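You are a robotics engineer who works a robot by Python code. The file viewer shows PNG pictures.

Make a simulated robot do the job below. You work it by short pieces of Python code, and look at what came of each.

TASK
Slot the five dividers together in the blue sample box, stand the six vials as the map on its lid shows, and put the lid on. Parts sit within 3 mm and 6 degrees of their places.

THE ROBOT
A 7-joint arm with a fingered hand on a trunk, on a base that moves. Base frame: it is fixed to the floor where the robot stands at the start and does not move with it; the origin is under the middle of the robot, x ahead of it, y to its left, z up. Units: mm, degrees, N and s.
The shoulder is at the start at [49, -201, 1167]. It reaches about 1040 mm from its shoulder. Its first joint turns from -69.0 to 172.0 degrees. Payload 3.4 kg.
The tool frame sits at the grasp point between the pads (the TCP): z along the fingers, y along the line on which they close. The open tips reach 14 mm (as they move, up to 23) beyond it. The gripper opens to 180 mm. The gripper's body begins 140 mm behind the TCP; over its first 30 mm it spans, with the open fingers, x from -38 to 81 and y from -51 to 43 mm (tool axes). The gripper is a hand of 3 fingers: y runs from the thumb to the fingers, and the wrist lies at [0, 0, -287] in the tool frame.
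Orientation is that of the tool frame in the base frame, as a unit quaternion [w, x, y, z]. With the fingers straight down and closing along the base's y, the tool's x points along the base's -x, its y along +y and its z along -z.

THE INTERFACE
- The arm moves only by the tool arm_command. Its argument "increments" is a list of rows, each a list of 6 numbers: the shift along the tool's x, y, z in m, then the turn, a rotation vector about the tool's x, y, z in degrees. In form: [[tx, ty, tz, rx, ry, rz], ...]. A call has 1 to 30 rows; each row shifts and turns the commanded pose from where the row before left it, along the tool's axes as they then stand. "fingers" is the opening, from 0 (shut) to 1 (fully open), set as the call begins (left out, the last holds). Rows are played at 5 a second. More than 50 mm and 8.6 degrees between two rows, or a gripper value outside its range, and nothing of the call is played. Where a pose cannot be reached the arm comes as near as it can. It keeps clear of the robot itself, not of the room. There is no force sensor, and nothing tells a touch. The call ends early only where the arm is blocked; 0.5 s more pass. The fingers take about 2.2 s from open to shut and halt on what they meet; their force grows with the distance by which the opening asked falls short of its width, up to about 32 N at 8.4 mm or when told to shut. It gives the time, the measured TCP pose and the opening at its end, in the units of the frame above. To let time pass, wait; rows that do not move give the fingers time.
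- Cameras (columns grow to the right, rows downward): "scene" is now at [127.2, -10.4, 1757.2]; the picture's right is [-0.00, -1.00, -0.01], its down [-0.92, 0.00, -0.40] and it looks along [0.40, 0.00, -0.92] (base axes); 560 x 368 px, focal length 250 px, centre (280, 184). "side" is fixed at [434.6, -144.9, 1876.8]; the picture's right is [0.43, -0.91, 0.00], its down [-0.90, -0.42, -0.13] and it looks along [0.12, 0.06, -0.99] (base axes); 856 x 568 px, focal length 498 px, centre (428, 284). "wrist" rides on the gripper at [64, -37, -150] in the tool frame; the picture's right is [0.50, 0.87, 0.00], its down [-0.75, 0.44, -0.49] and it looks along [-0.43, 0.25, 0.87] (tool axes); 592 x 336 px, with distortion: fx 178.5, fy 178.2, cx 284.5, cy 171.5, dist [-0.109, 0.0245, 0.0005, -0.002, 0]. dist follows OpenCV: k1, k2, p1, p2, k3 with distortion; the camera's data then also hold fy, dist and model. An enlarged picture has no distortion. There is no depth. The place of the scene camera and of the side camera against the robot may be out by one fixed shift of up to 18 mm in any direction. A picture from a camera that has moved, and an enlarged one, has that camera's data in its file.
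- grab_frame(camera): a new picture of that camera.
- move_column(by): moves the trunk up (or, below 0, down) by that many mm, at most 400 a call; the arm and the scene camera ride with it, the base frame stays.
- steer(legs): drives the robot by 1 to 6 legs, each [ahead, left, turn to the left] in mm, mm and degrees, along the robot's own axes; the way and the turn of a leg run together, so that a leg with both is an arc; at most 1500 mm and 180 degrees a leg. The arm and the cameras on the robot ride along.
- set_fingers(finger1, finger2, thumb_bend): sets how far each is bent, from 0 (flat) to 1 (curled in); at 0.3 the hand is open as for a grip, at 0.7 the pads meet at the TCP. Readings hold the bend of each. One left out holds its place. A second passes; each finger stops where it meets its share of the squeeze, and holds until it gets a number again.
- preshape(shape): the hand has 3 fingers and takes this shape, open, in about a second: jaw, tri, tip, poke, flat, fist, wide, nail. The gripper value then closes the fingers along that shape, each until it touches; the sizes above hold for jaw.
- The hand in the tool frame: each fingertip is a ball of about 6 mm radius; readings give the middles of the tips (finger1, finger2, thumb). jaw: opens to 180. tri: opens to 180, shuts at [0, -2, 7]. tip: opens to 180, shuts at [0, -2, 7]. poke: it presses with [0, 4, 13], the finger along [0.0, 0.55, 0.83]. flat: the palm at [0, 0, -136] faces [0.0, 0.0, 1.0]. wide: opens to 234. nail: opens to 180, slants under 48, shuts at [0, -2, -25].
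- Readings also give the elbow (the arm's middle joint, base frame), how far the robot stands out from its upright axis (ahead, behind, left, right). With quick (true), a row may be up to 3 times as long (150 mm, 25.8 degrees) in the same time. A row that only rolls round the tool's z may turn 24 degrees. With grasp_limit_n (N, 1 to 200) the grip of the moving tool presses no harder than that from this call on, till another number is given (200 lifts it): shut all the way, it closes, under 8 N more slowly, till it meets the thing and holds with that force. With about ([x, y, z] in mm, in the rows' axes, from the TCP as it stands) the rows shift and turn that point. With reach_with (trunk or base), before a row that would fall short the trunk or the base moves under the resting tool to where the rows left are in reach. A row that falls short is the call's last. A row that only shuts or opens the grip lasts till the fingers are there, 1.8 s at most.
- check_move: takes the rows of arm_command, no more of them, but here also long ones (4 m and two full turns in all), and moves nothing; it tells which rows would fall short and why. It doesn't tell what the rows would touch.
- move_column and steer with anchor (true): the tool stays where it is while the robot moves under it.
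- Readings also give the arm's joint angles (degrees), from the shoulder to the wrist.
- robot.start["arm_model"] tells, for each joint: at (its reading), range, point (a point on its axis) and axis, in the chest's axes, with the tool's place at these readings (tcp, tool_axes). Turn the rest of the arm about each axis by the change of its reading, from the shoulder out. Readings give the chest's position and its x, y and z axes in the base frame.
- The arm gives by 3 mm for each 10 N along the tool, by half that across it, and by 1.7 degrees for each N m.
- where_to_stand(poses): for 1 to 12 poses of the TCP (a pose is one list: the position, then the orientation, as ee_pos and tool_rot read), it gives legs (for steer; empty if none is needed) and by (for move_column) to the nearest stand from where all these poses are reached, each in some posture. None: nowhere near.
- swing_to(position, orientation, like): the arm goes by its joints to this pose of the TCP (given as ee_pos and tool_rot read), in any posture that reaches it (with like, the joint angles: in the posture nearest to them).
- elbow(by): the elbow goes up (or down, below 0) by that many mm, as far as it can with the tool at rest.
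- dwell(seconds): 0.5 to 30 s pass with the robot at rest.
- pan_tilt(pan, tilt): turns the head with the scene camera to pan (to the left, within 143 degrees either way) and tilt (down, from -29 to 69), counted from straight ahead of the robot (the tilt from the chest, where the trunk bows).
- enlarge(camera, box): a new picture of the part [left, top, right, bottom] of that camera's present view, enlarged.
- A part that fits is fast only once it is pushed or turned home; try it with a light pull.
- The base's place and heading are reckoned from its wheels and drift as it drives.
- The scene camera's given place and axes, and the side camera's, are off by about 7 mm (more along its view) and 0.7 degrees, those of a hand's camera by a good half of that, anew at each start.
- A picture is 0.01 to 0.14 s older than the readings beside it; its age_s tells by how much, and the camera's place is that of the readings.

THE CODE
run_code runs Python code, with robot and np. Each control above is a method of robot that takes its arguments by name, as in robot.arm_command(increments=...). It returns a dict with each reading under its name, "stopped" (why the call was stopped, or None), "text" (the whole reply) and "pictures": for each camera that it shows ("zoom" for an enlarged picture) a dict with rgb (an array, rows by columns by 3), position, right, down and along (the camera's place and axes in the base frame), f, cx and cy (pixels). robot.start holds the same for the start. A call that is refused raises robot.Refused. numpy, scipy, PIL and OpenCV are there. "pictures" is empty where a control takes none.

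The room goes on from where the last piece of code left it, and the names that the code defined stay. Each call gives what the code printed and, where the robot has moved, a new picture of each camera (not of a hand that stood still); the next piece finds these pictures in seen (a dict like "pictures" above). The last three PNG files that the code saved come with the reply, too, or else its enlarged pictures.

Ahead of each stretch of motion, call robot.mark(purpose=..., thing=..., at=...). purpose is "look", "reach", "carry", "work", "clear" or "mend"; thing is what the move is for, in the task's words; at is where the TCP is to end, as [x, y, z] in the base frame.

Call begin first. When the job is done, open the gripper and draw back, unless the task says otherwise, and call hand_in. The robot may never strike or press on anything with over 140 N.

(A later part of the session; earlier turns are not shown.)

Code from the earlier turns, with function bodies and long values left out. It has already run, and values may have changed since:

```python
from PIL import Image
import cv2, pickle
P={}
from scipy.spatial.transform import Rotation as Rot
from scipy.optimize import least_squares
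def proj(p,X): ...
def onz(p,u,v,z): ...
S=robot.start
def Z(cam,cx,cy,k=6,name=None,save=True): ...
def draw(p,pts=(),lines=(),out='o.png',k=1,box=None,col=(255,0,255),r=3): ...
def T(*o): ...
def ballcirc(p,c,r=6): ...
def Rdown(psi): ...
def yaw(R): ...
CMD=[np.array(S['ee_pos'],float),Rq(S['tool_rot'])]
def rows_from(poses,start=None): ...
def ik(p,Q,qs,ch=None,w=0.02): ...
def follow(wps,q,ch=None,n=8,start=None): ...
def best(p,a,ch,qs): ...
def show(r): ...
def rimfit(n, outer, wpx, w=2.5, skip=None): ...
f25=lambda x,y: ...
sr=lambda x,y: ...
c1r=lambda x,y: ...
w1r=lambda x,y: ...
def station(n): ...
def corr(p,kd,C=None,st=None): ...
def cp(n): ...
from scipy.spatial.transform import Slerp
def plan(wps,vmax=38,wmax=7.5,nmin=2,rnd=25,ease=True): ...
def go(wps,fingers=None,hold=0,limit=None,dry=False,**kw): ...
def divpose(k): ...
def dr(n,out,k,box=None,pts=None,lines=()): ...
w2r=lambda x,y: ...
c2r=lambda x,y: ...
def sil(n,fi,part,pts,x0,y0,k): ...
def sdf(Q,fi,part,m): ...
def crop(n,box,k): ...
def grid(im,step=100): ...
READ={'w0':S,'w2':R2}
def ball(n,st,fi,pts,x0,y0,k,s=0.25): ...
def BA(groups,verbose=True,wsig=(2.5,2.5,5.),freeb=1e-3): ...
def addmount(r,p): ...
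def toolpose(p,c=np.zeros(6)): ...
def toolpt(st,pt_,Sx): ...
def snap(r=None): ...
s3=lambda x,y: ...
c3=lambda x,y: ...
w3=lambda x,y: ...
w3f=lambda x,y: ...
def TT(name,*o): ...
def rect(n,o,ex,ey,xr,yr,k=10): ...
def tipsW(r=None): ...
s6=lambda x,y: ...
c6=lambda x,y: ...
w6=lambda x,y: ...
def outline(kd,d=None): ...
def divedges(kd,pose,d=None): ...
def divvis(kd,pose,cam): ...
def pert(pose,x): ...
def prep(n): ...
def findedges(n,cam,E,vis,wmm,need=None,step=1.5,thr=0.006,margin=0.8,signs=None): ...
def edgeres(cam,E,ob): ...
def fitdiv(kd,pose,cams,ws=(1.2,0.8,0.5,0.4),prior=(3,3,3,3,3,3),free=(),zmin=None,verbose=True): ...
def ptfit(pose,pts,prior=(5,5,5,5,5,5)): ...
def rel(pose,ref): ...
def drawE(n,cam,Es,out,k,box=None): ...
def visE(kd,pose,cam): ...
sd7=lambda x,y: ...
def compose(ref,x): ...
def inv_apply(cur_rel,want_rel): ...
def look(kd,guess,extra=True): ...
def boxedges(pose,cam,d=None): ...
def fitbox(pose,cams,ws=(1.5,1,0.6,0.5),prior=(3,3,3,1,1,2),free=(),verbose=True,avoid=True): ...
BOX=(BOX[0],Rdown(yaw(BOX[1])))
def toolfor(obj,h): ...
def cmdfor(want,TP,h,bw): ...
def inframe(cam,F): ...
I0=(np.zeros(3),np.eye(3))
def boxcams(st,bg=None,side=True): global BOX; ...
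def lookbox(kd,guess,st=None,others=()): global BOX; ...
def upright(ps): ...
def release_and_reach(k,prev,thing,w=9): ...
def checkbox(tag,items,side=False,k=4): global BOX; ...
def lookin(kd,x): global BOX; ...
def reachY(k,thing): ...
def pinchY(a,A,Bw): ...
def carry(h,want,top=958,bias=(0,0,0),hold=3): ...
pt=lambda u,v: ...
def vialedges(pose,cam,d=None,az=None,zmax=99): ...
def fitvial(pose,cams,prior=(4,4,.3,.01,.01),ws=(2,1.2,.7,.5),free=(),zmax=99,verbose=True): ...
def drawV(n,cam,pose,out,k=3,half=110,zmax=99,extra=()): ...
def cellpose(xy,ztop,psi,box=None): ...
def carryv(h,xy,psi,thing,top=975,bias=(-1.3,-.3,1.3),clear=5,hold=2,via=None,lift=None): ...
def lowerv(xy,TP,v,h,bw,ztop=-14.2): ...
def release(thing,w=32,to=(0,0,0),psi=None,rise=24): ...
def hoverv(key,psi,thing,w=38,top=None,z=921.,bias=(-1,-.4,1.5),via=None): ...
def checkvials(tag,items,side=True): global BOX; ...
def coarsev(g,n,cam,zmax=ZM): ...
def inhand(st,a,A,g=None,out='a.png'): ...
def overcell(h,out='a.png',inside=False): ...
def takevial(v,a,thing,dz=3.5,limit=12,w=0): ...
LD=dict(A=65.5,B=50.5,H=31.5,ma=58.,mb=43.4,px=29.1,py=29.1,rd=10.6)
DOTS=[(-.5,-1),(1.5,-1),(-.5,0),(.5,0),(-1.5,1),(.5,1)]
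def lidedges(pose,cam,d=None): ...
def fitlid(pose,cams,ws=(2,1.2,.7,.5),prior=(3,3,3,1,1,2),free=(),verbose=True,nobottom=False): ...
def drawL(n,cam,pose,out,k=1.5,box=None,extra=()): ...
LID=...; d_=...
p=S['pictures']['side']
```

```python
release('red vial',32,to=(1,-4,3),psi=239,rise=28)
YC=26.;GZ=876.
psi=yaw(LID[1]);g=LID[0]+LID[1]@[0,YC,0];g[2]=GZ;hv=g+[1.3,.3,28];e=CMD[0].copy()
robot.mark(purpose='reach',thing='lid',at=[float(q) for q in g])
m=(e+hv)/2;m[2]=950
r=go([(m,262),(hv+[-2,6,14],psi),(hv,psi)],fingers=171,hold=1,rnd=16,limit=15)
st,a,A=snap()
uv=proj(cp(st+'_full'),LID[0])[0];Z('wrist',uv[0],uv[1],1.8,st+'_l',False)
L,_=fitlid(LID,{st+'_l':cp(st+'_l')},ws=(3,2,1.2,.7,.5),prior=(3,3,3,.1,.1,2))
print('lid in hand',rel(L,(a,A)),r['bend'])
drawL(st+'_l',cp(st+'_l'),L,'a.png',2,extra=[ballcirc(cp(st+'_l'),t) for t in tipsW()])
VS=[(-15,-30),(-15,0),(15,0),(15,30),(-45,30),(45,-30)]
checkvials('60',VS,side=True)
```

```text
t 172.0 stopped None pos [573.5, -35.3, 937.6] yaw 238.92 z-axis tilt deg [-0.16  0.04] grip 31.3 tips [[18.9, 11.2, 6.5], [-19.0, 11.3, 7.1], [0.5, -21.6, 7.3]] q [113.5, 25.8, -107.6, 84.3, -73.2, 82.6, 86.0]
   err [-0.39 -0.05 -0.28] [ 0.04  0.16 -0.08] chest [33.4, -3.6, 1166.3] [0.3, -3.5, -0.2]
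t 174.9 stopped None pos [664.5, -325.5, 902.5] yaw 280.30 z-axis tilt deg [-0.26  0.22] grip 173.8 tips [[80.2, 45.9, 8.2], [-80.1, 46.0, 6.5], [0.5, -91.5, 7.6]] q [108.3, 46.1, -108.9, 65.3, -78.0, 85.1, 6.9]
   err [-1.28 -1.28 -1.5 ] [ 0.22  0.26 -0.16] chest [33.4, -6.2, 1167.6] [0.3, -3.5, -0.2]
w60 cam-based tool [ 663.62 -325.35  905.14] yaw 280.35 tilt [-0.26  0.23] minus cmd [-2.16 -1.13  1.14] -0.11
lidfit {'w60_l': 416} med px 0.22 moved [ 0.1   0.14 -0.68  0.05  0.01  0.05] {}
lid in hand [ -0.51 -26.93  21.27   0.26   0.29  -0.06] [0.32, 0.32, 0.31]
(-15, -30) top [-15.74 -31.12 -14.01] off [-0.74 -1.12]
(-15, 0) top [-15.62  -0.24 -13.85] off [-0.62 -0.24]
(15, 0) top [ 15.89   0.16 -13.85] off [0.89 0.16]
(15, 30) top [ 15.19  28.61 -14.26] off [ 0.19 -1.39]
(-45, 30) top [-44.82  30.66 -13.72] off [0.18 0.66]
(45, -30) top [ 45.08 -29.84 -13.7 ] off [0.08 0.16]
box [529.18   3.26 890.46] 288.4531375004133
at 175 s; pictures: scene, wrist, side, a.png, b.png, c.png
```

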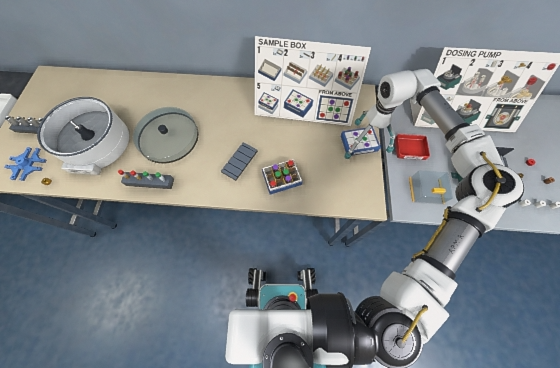

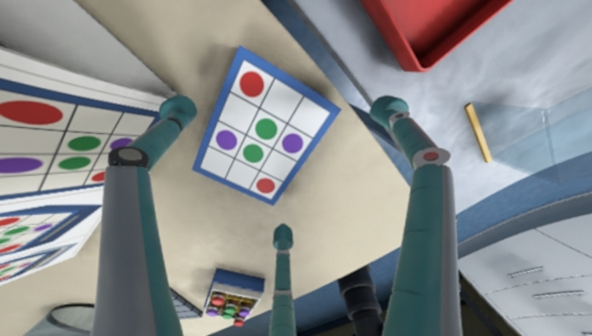

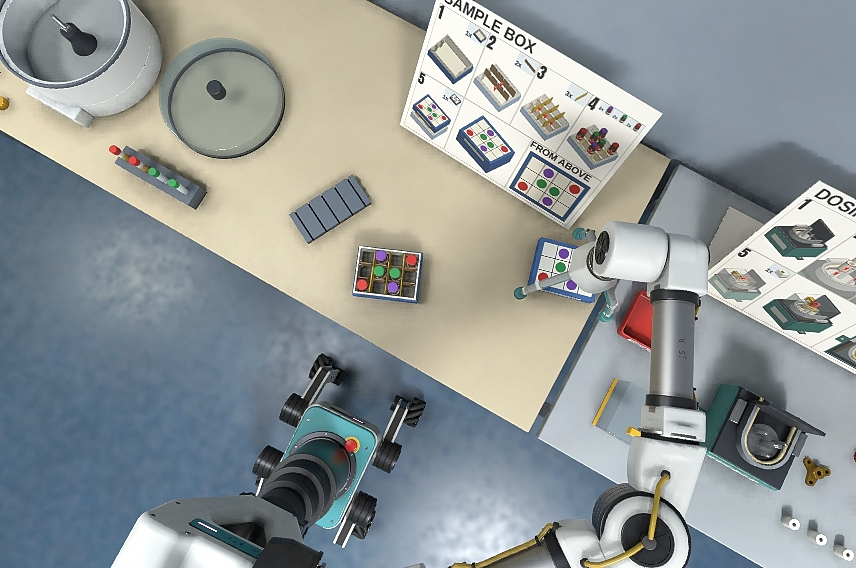

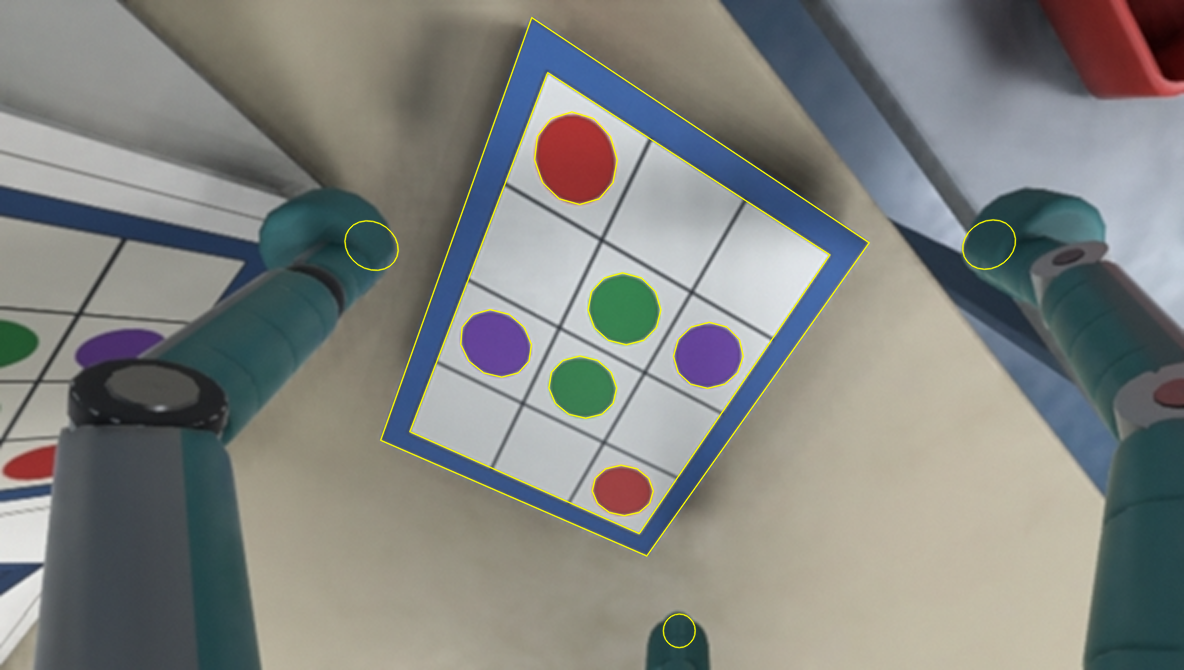

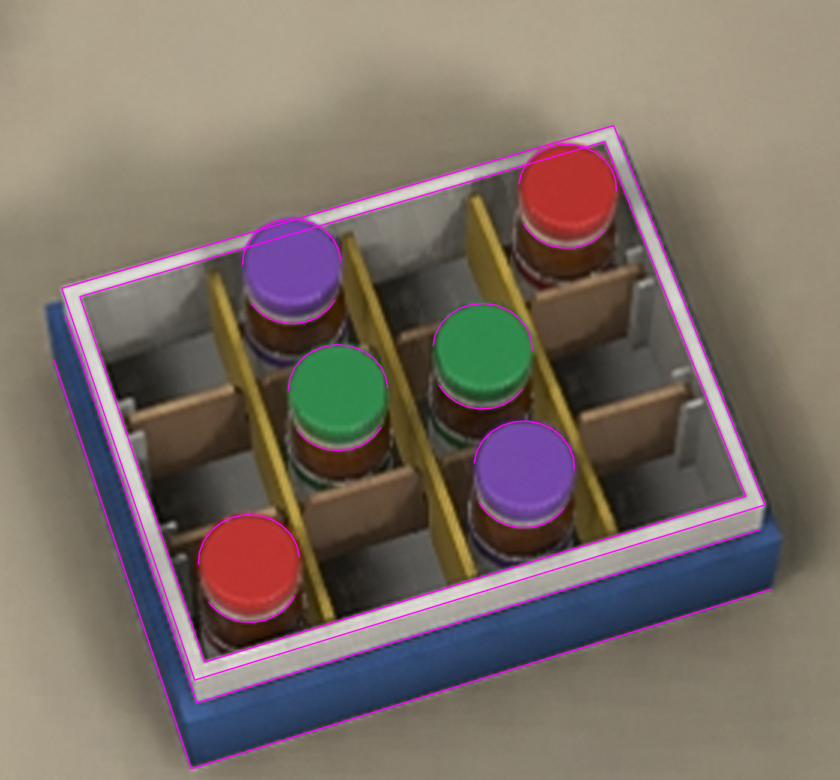

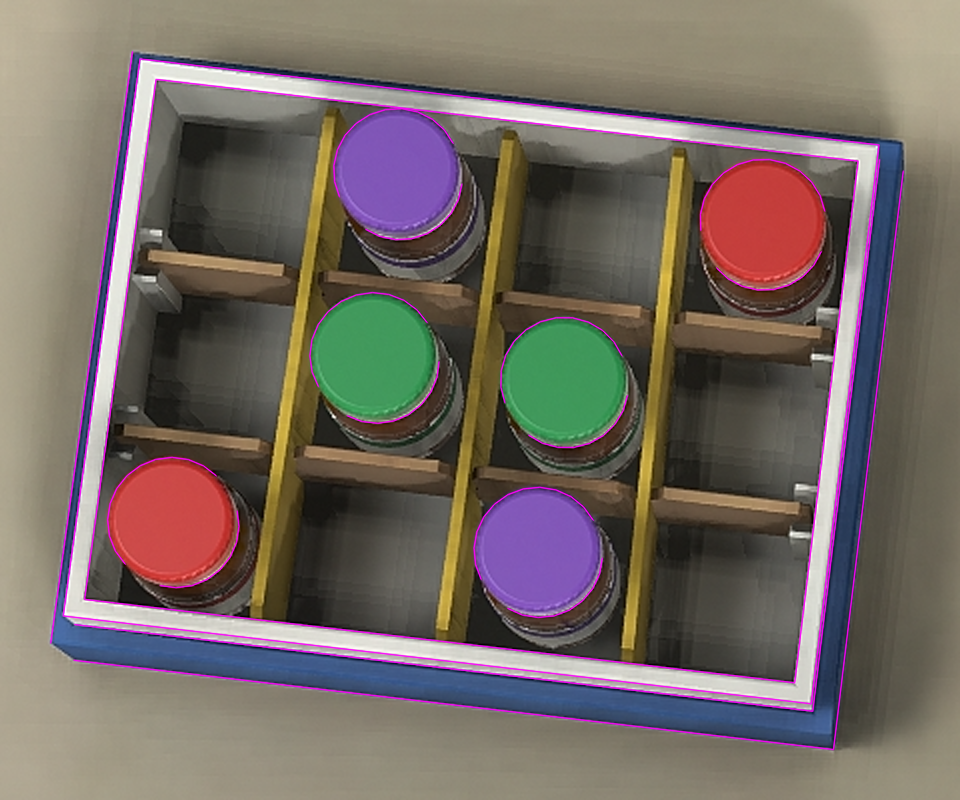

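```python
g,R=toolfor(L,np.array([0,-YC,-7,0,0,0.]))
g=CMD[0]+(g-a);R=R@A.T@CMD[1]
go([(g,R)],vmax=16,hold=1)
bend=lambda r:0.3+0.4*(96-r)/90
r=robot.set_fingers(finger1=bend(50),finger2=bend(50),thumb_bend=bend(75));show(r);print(r['bend'])
def lidinhand(h=None,out='a.png'):
    st,a,A=snap();g=compose((a,A),np.array([0,-YC,-7,0,0,0.]) if h is None else h)
    uv=proj(cp(st+'_full'),g[0])[0];Z('wrist',uv[0],uv[1],1.5,st+'_l',False)
    L,_=fitlid(g,{st+'_l':cp(st+'_l')},ws=(4,3,2,1.2,.7,.5),prior=(3,3,3,2,2,2));h=rel(L,(a,A));print('lid in hand',h,'\nlid',L[0],yaw(L[1]),'tilt',np.degrees(L[1][:2,2]))
    drawL(st+'_l',cp(st+'_l'),L,out,2,extra=[ballcirc(cp(st+'_l'),t) for t in tipsW()])
    return st,(a,A),L,h
st,TP,L,h=lidinhand()
```

```text
t 176.6 stopped None pos [664.6, -322.7, 877.2] yaw 280.30 z-axis tilt deg [ 0.19 -0.31] grip 173.8 tips [[80.2, 45.9, 8.2], [-80.1, 46.0, 6.5], [0.5, -91.5, 7.6]] q [106.1, 46.1, -109.1, 65.8, -79.2, 82.4, 7.6]
   err [-1.92  0.79  1.58] [-0.07  0.12 -0.22] chest [33.3, -6.2, 1167.6] [0.3, -3.5, -0.2]
t 178.0 stopped None pos [664.6, -322.6, 877.1] yaw 280.30 z-axis tilt deg [ 0.19 -0.31] grip 111.4 tips [[58.5, 34.0, 10.2], [-57.0, 33.7, 9.9], [0.2, -78.2, 7.3]] q [106.1, 46.0, -109.1, 65.8, -79.2, 82.4, 7.6]
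   err [-1.92  0.89  1.48] [-0.07  0.12 -0.22] chest [33.4, -6.2, 1167.6] [0.3, -3.5, -0.2]
[0.43, 0.43, 0.39]
w61 cam-based tool [ 667.46 -324.31  876.75] yaw 280.28 tilt [ 0.27 -0.23] minus cmd [ 0.94 -0.82  1.14] -0.24
lidfit {'w61_l': 391} med px 0.20 moved [ 0.64  3.85  1.17  0.2  -0.22  0.29] {}
lid in hand [  0.64 -22.15  -5.83   0.2   -0.22   0.29] 
lid [ 689.35 -320.96  882.67] 279.9929102576591 tilt [0.43 0.02]
at 178 s; pictures: scene, wrist, side, a.png
```

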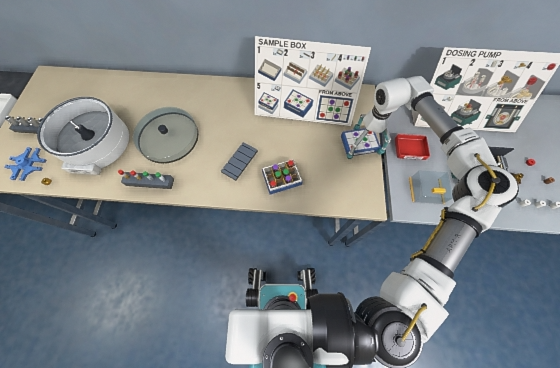

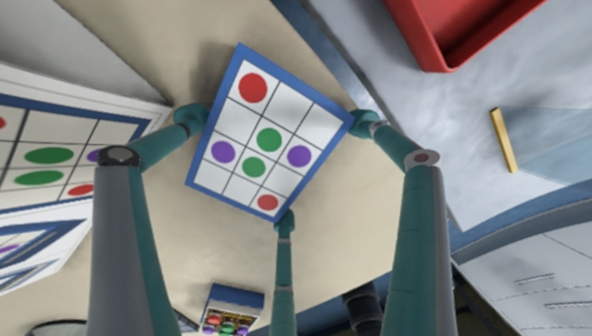

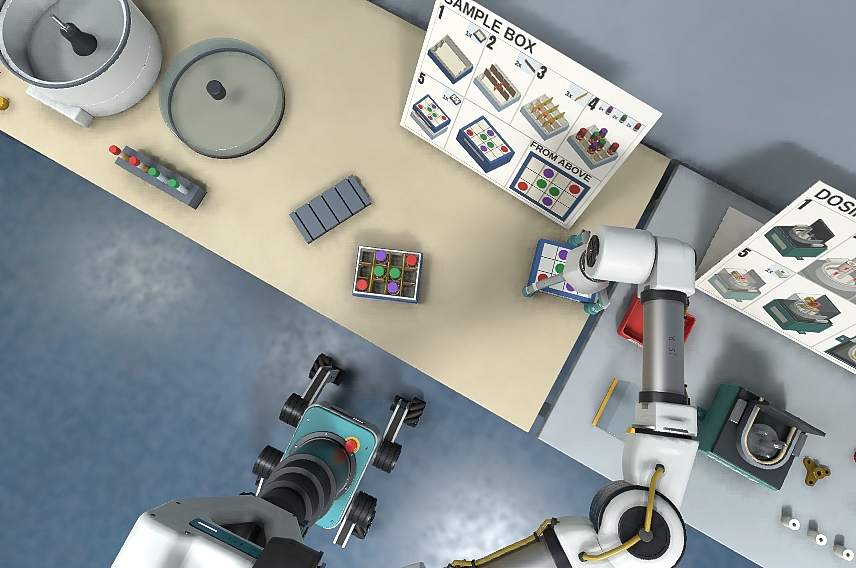

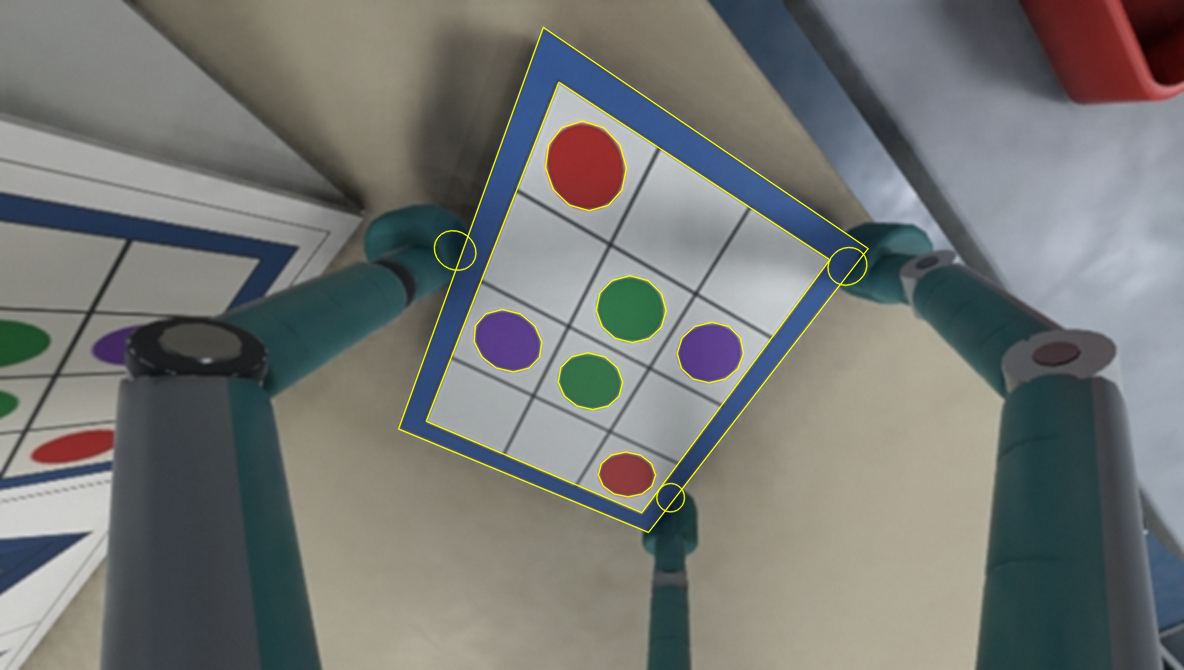

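```python
SEAT=12.7-LD['H']
g,R=toolfor(compose(BOX,[0,0,SEAT,0,0,0]),h);print(SEAT,g)
robot.mark(purpose='carry',thing='lid',at=[float(q) for q in g])
r=go([(CMD[0]+[0,0,10],CMD[1])],vmax=6,hold=1);print(r['bend'])
st,TP,L,h=lidinhand(h)
```

```text
-20.329600767401633 [507.98  -3.28 905.03]
t 179.0 stopped None pos [665.6, -322.7, 886.0] yaw 280.30 z-axis tilt deg [ 0.19 -0.31] grip 108.7 tips [[56.3, 34.3, 10.4], [-54.9, 33.6, 10.5], [-0.2, -75.0, 6.8]] q [106.8, 46.2, -108.8, 66.0, -79.2, 83.4, 7.6]
   err [-0.92  0.79  0.38] [-0.07  0.12 -0.22] chest [33.4, -6.2, 1167.6] [0.3, -3.5, -0.2]
[0.44, 0.44, 0.39]
w62 cam-based tool [ 664.14 -324.18  887.6 ] yaw 280.30 tilt [ 0.26 -0.18] minus cmd [-2.38 -0.7   1.99] -0.22
lidfit {'w62_l': 389} med px 0.21 moved [-0.02  1.08  0.12 -0.27 -0.01 -0.04] {}
lid in hand [  0.61 -21.08  -5.71  -0.07  -0.23   0.25] 
lid [ 684.96 -321.    893.4 ] 280.0479919493123 tilt [0.15 0.03]
at 179 s; pictures: scene, wrist, side, a.png
```

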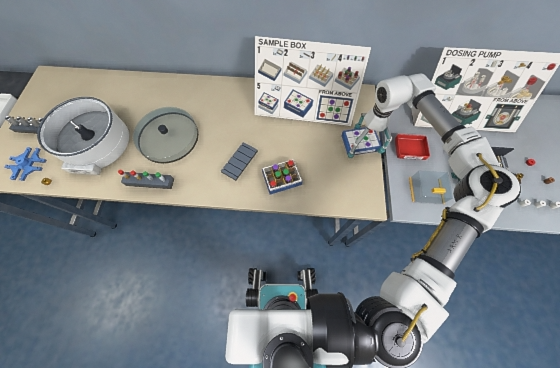

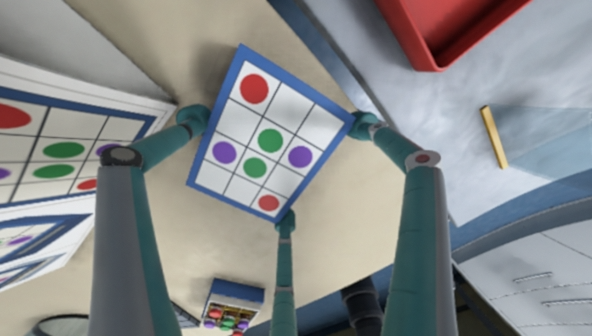

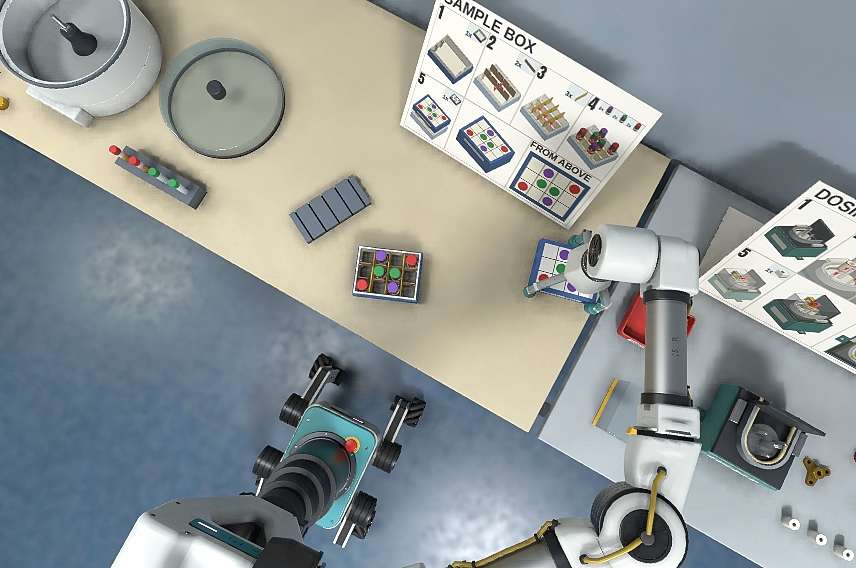

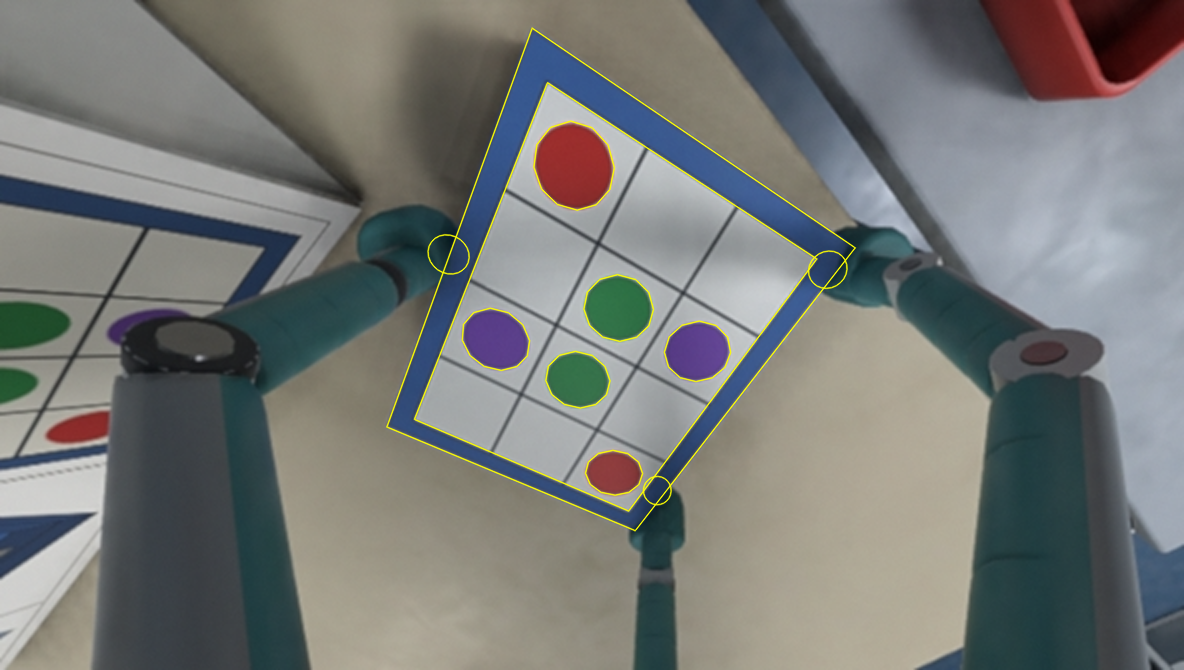

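```python
g,R=toolfor(compose(BOX,[0,0,-LD['H']-4,0,0,0]),h);g=g-np.array([-1.6,-.3,1.3]);p0,R0=CMD[0].copy(),CMD[1].copy()
sl=Slerp([0,1],Rot.from_matrix([R0,R]));u=(g-p0);u[2]=0;u/=np.linalg.norm(u)
m=(p0+g)/2;m[2]=954;e=g.copy();e[2]=950
r=go([(p0+[0,0,45]+8*u,R0),(m,sl(.55).as_matrix()),(e,R),(g,R)],vmax=32,rnd=14,hold=2);print(r['bend'])
st,TP,L,h=lidinhand(h)
n=st[1:];Z('scene',283,170,6,'sc'+n+'_b',False);Z('side',388,273,6,'sd'+n+'_b',False)
for nm,o in(('sc'+n+'_b','b.png'),('sd'+n+'_b','c.png')):
    c=cp(nm);E,vis=boxedges(BOX,c['position']);drawL(nm,c,L,o,3 if o=='b.png' else 1.8,(110,20,450,340) if o=='b.png' else (130,20,720,540),extra=list(E[vis]))
```

```text
t 182.6 stopped None pos [509.5, -2.0, 921.2] yaw 288.64 z-axis tilt deg [ 0. -0.] grip 108.8 tips [[56.3, 34.3, 10.4], [-54.9, 33.6, 10.5], [-0.2, -75.0, 6.8]] q [111.0, 25.1, -104.9, 94.8, -76.7, 81.1, 48.2]
   err [-1.13  0.64  0.75] [ 0.19  0.14 -0.06] chest [33.5, -3.1, 1171.1] [0.3, -3.5, -0.2]
[0.44, 0.44, 0.39]
w63 cam-based tool [509.9   -3.45 920.9 ] yaw 288.62 tilt [0.04 0.05] minus cmd [-0.73 -0.82  0.44] -0.09
lidfit {'w63_l': 391} med px 0.20 moved [-0.09 -0.06 -0.09  0.08  0.03 -0.01] {}
lid in hand [  0.52 -21.13  -5.81   0.01  -0.2    0.24] 
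lid [530.09   2.79 926.72] 288.37374541495694 tilt [-0.02  0.24]
at 183 s; pictures: scene, wrist, side, a.png, b.png, c.png
```

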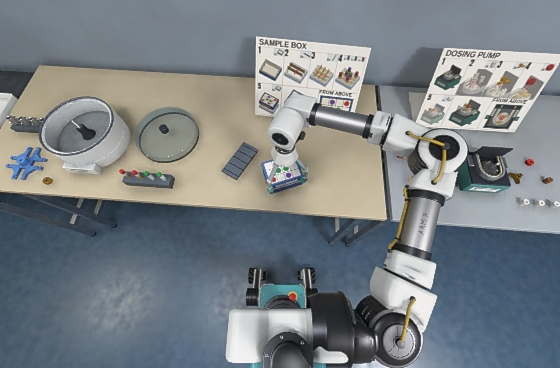

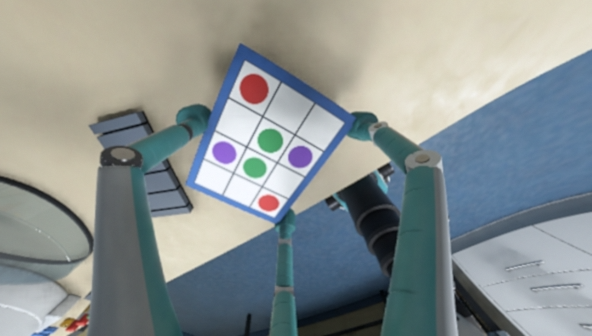

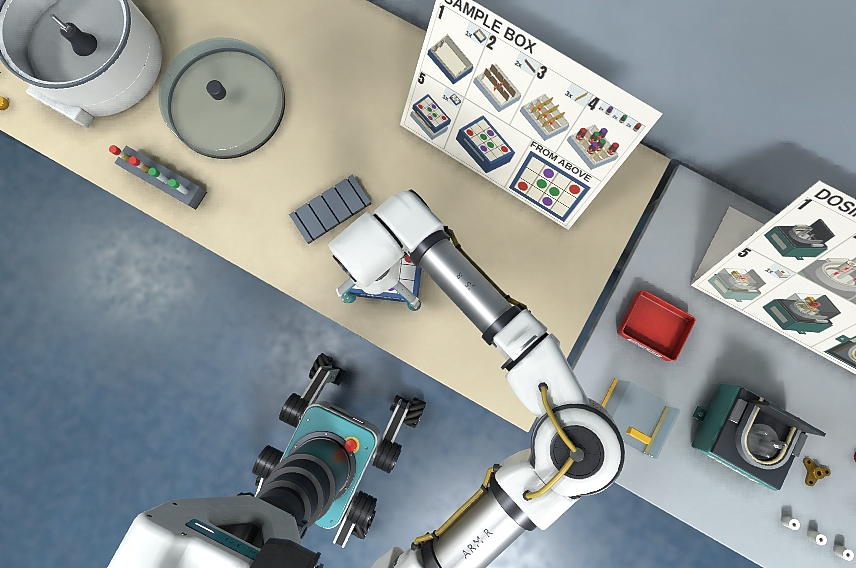

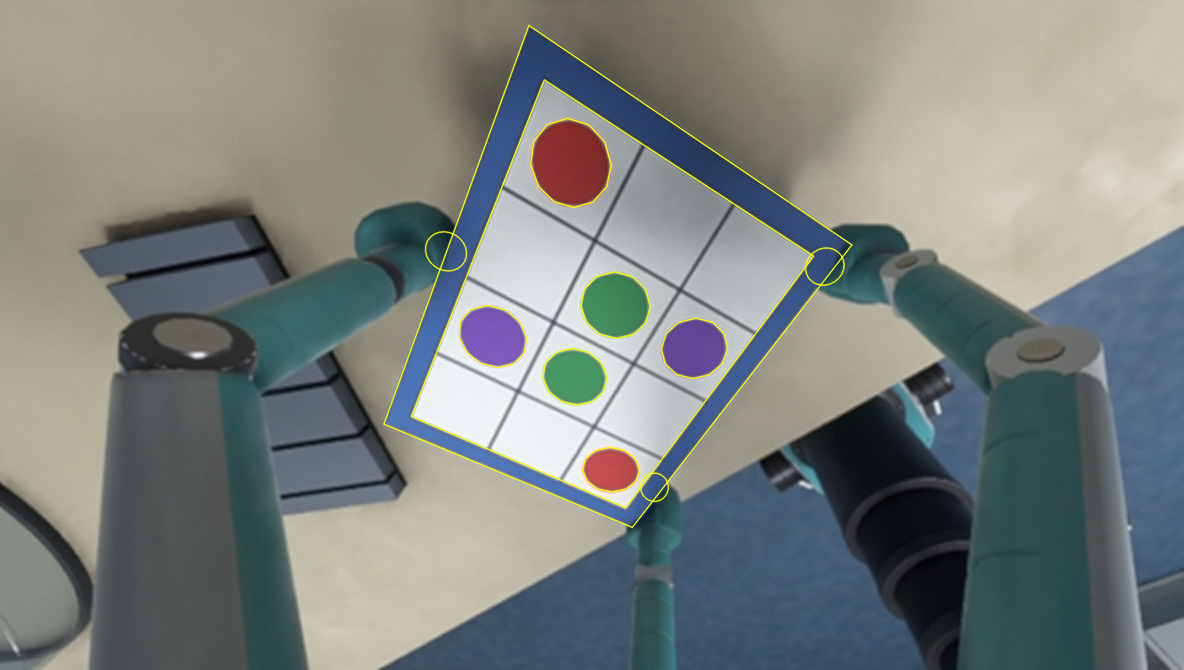

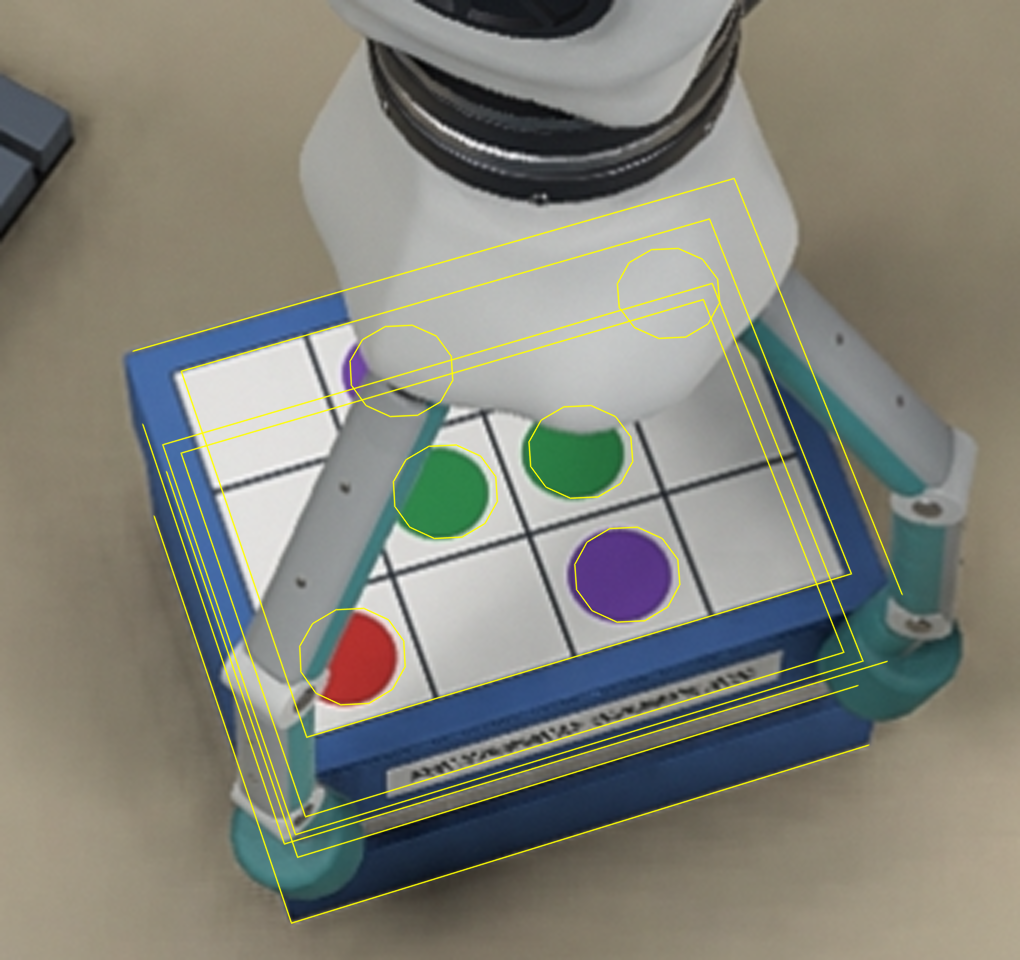

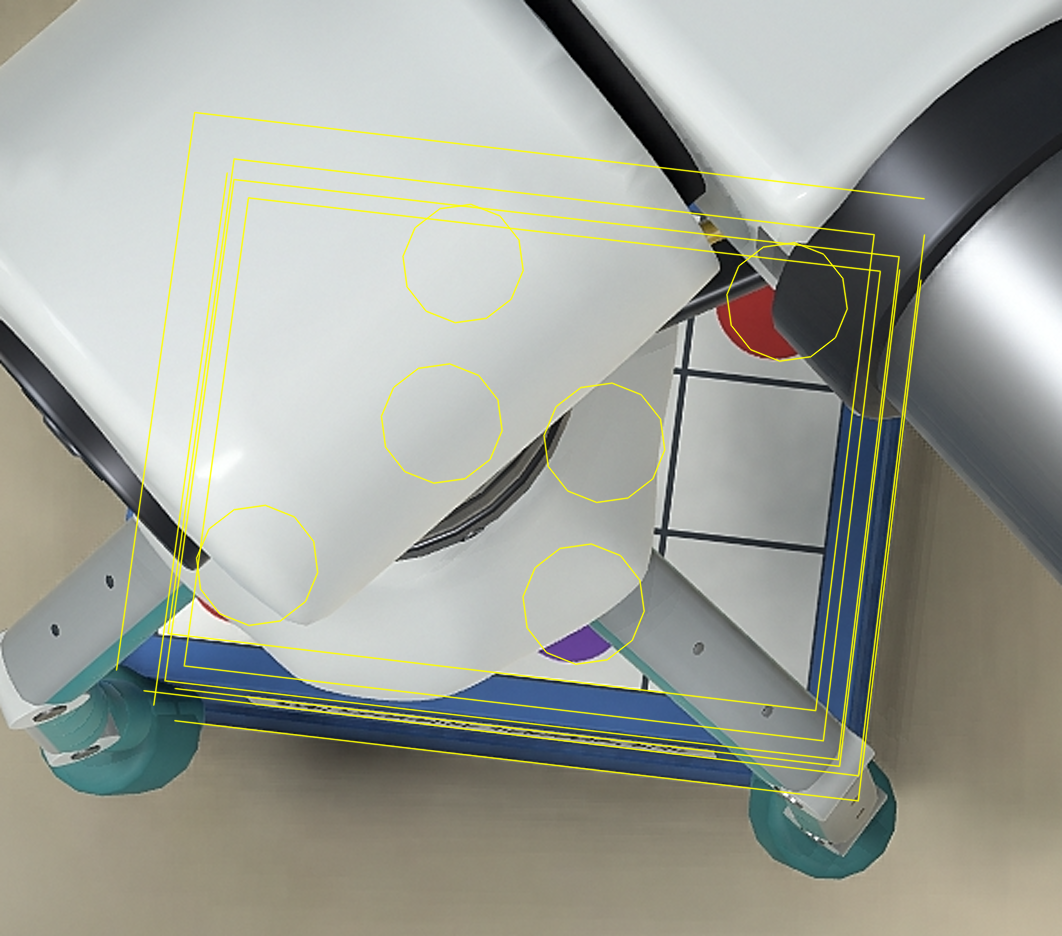

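```python
BSD,_=fitbox(BOX,{'sd60_b':cp('sd60_b')},ws=(2,1,.6),prior=(3,3,.002,.002,.002,1))
def hullmask(c,extra_r=0):
    """rough mask of the hand body and links, from the tool pose"""
    return None
def lidinbox(n,g,pr=(3,3,2,.4,.4,1),cams=('sc','sd'),nobottom=False):
    cs={}
    if 'sc' in cams: cs['sc'+n+'_b']=inframe(cp('sc'+n+'_b'),BOX)
    if 'sd' in cams: cs['sd'+n+'_b']=inframe(cp('sd'+n+'_b'),BSD)
    Lb,_=fitlid(g,cs,ws=(2,1.2,.7,.5),prior=pr,nobottom=nobottom);print('lid in box',rel(Lb,I0));return Lb,cs
g0=compose(I0,rel(L,BOX));print(rel(g0,I0));g0=(g0[0]+[-1.5,0,0],g0[1])
Lb,cs=lidinbox('63',g0)
Lb1,_=lidinbox('63',Lb,cams=('sc',));Lb2,_=lidinbox('63',Lb,cams=('sd',),pr=(3,3,.1,.05,.05,1))
drawL('',cs['sc63_b'],Lb,'b.png',3.6,(130,70,430,340));drawL('',cs['sd63_b'],Lb,'c.png',2.4,(170,120,680,490))
Z('scene',287,188,12,'sc63_n',False);Image.fromarray(crop('sc63_n',(0,0,560,368),2)).save('a.png')
```

```text
boxfit {'sd60_b': 544} med px 0.16 moved [-0.02 -0.06  0.    0.    0.    0.02] {}
[  0.73  -0.72 -36.26   0.05  -0.23   0.08]
lidfit {'sc63_b': 257, 'sd63_b': 150} med px 0.18 moved [-0.43  0.3  -0.96  0.03  0.17 -0.16] {}
lid in box [ -1.19  -0.42 -37.21   0.09  -0.06  -0.08]
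lidfit {'sc63_b': 255} med px 0.08 moved [ 0.34 -0.49  1.2  -0.18 -0.5  -0.13] {}
lid in box [ -0.85  -0.91 -36.01  -0.1   -0.56  -0.2 ]
lidfit {'sd63_b': 150} med px 0.18 moved [-0.06 -0.    0.    0.03  0.05 -0.02] {}
lid in box [ -1.25  -0.43 -37.21   0.12  -0.01  -0.09]
at 183 s; pictures: b.png, c.png, a.png
```

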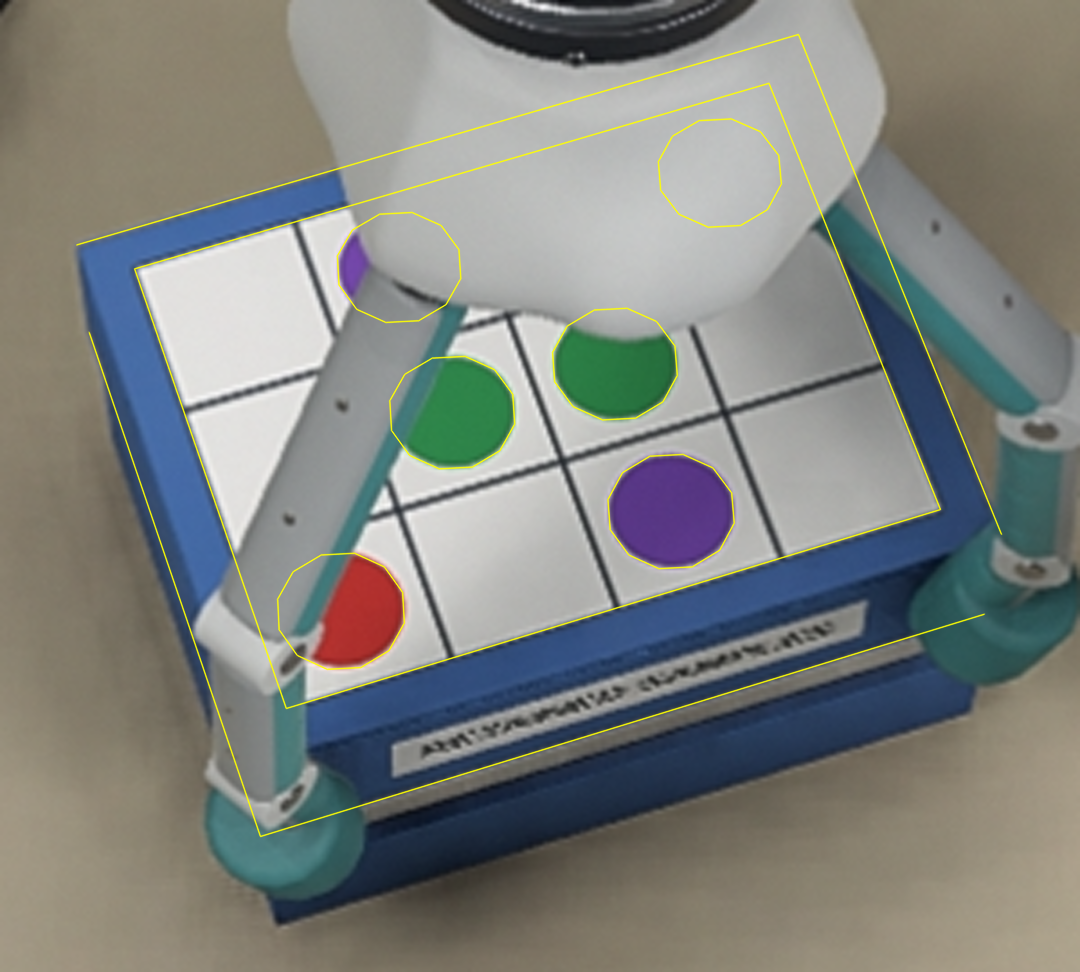

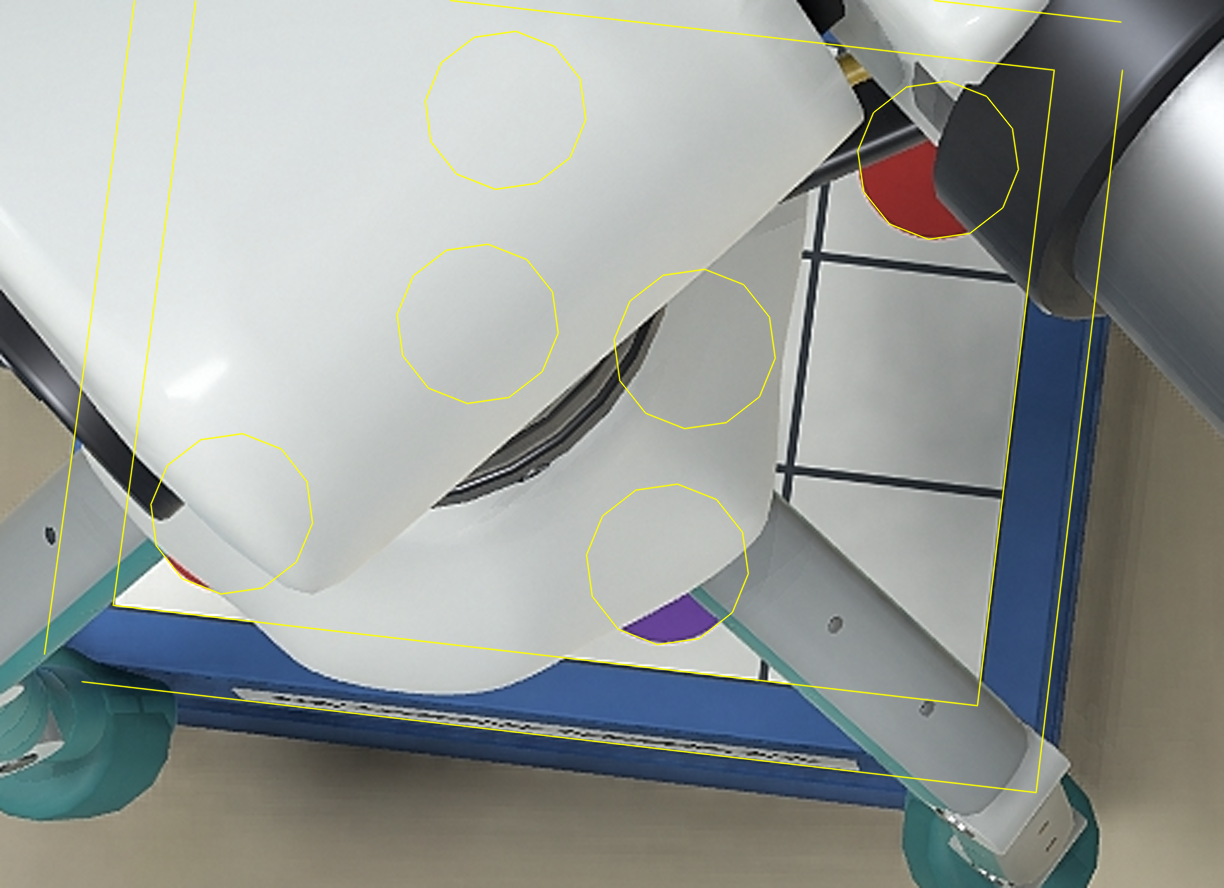

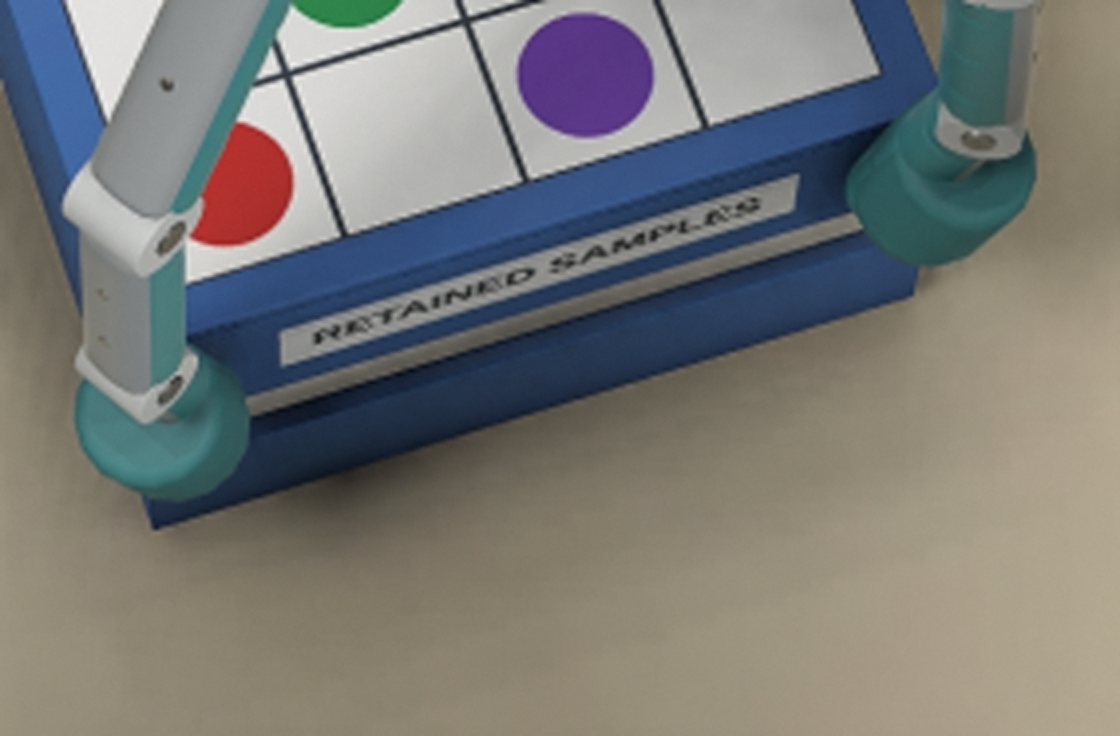

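```python
def lidmove(cur,want):
    """command pose that takes the lid from cur to want (both in the box frame)"""
    c=compose(BOX,cur);w=compose(BOX,want);dR=w[1]@c[1].T
    return w[0]+dR@(CMD[0]-c[0]),dR@CMD[1]
def lidlook(h,g,pr=(3,3,2,.3,.3,1),nobottom=False):
    st,TP,L,h=lidinhand(h);n=st[1:];Z('scene',283,170,6,'sc'+n+'_b',False);Z('side',388,273,6,'sd'+n+'_b',False)
    g=np.array(g,float);g[3:5]=rel(L,BOX)[3:5];print('by wrist',rel(L,BOX))
    Lb,cs=lidinbox(n,compose(I0,g),pr,nobottom=nobottom)
    for nm,o,k,bx in(('sc'+n+'_b','b.png',3.2,(130,70,430,340)),('sd'+n+'_b','c.png',2,(170,120,680,490))):
        E,vis=boxedges(I0,cs[nm]['position']);vis[:12]=False;drawL('',cs[nm],Lb,o,k,bx,extra=list(E[vis]))
    return st,h,rel(Lb,I0)
g,R=lidmove([-1.15,-.45,-37.1,.08,-.15,-.1],[0,0,-34.1,0,0,0])
poses=[(g+[0,0,1.5],R),(g,R),(g,R)];r=robot.arm_command(increments=rows_from(poses));CMD[:]=poses[-1];show(r)
st,h,lb=lidlook(h,[0,0,-34.1,0,0,0])
```

```text
t 183.4 stopped None pos [509.7, -4.1, 917.2] yaw 288.64 z-axis tilt deg [ 0. -0.] grip 108.8 tips [[56.3, 34.3, 10.4], [-54.9, 33.6, 10.5], [-0.2, -75.0, 6.8]] q [110.8, 25.3, -105.0, 95.0, -77.0, 80.8, 48.2]
   err [-0.86 -0.24 -0.28] [0.36 0.11 0.04] chest [33.5, -3.2, 1171.1] [0.3, -3.5, -0.2]
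w64 cam-based tool [511.59  -4.25 918.16] yaw 288.69 tilt [0.09 0.07] minus cmd [ 1.03 -0.4   0.68] 0.08
lidfit {'w64_l': 391} med px 0.20 moved [-0.   -0.    0.01 -0.02 -0.01 -0.01] {}
lid in hand [  0.52 -21.14  -5.8   -0.01  -0.21   0.24] 
lid [531.77   2.02 924.  ] 288.44892220656624 tilt [0.02 0.27]
by wrist [  2.    -2.06 -33.54   0.1   -0.25   0.  ]
lidfit {'sc64_b': 267, 'sd64_b': 132} med px 0.20 moved [ 0.49 -0.08  0.42  0.05  0.15 -0.08] {}
lid in box [  0.49  -0.08 -33.68   0.14  -0.1   -0.08]
at 183 s; pictures: scene, wrist, side, a.png, b.png, c.png
```

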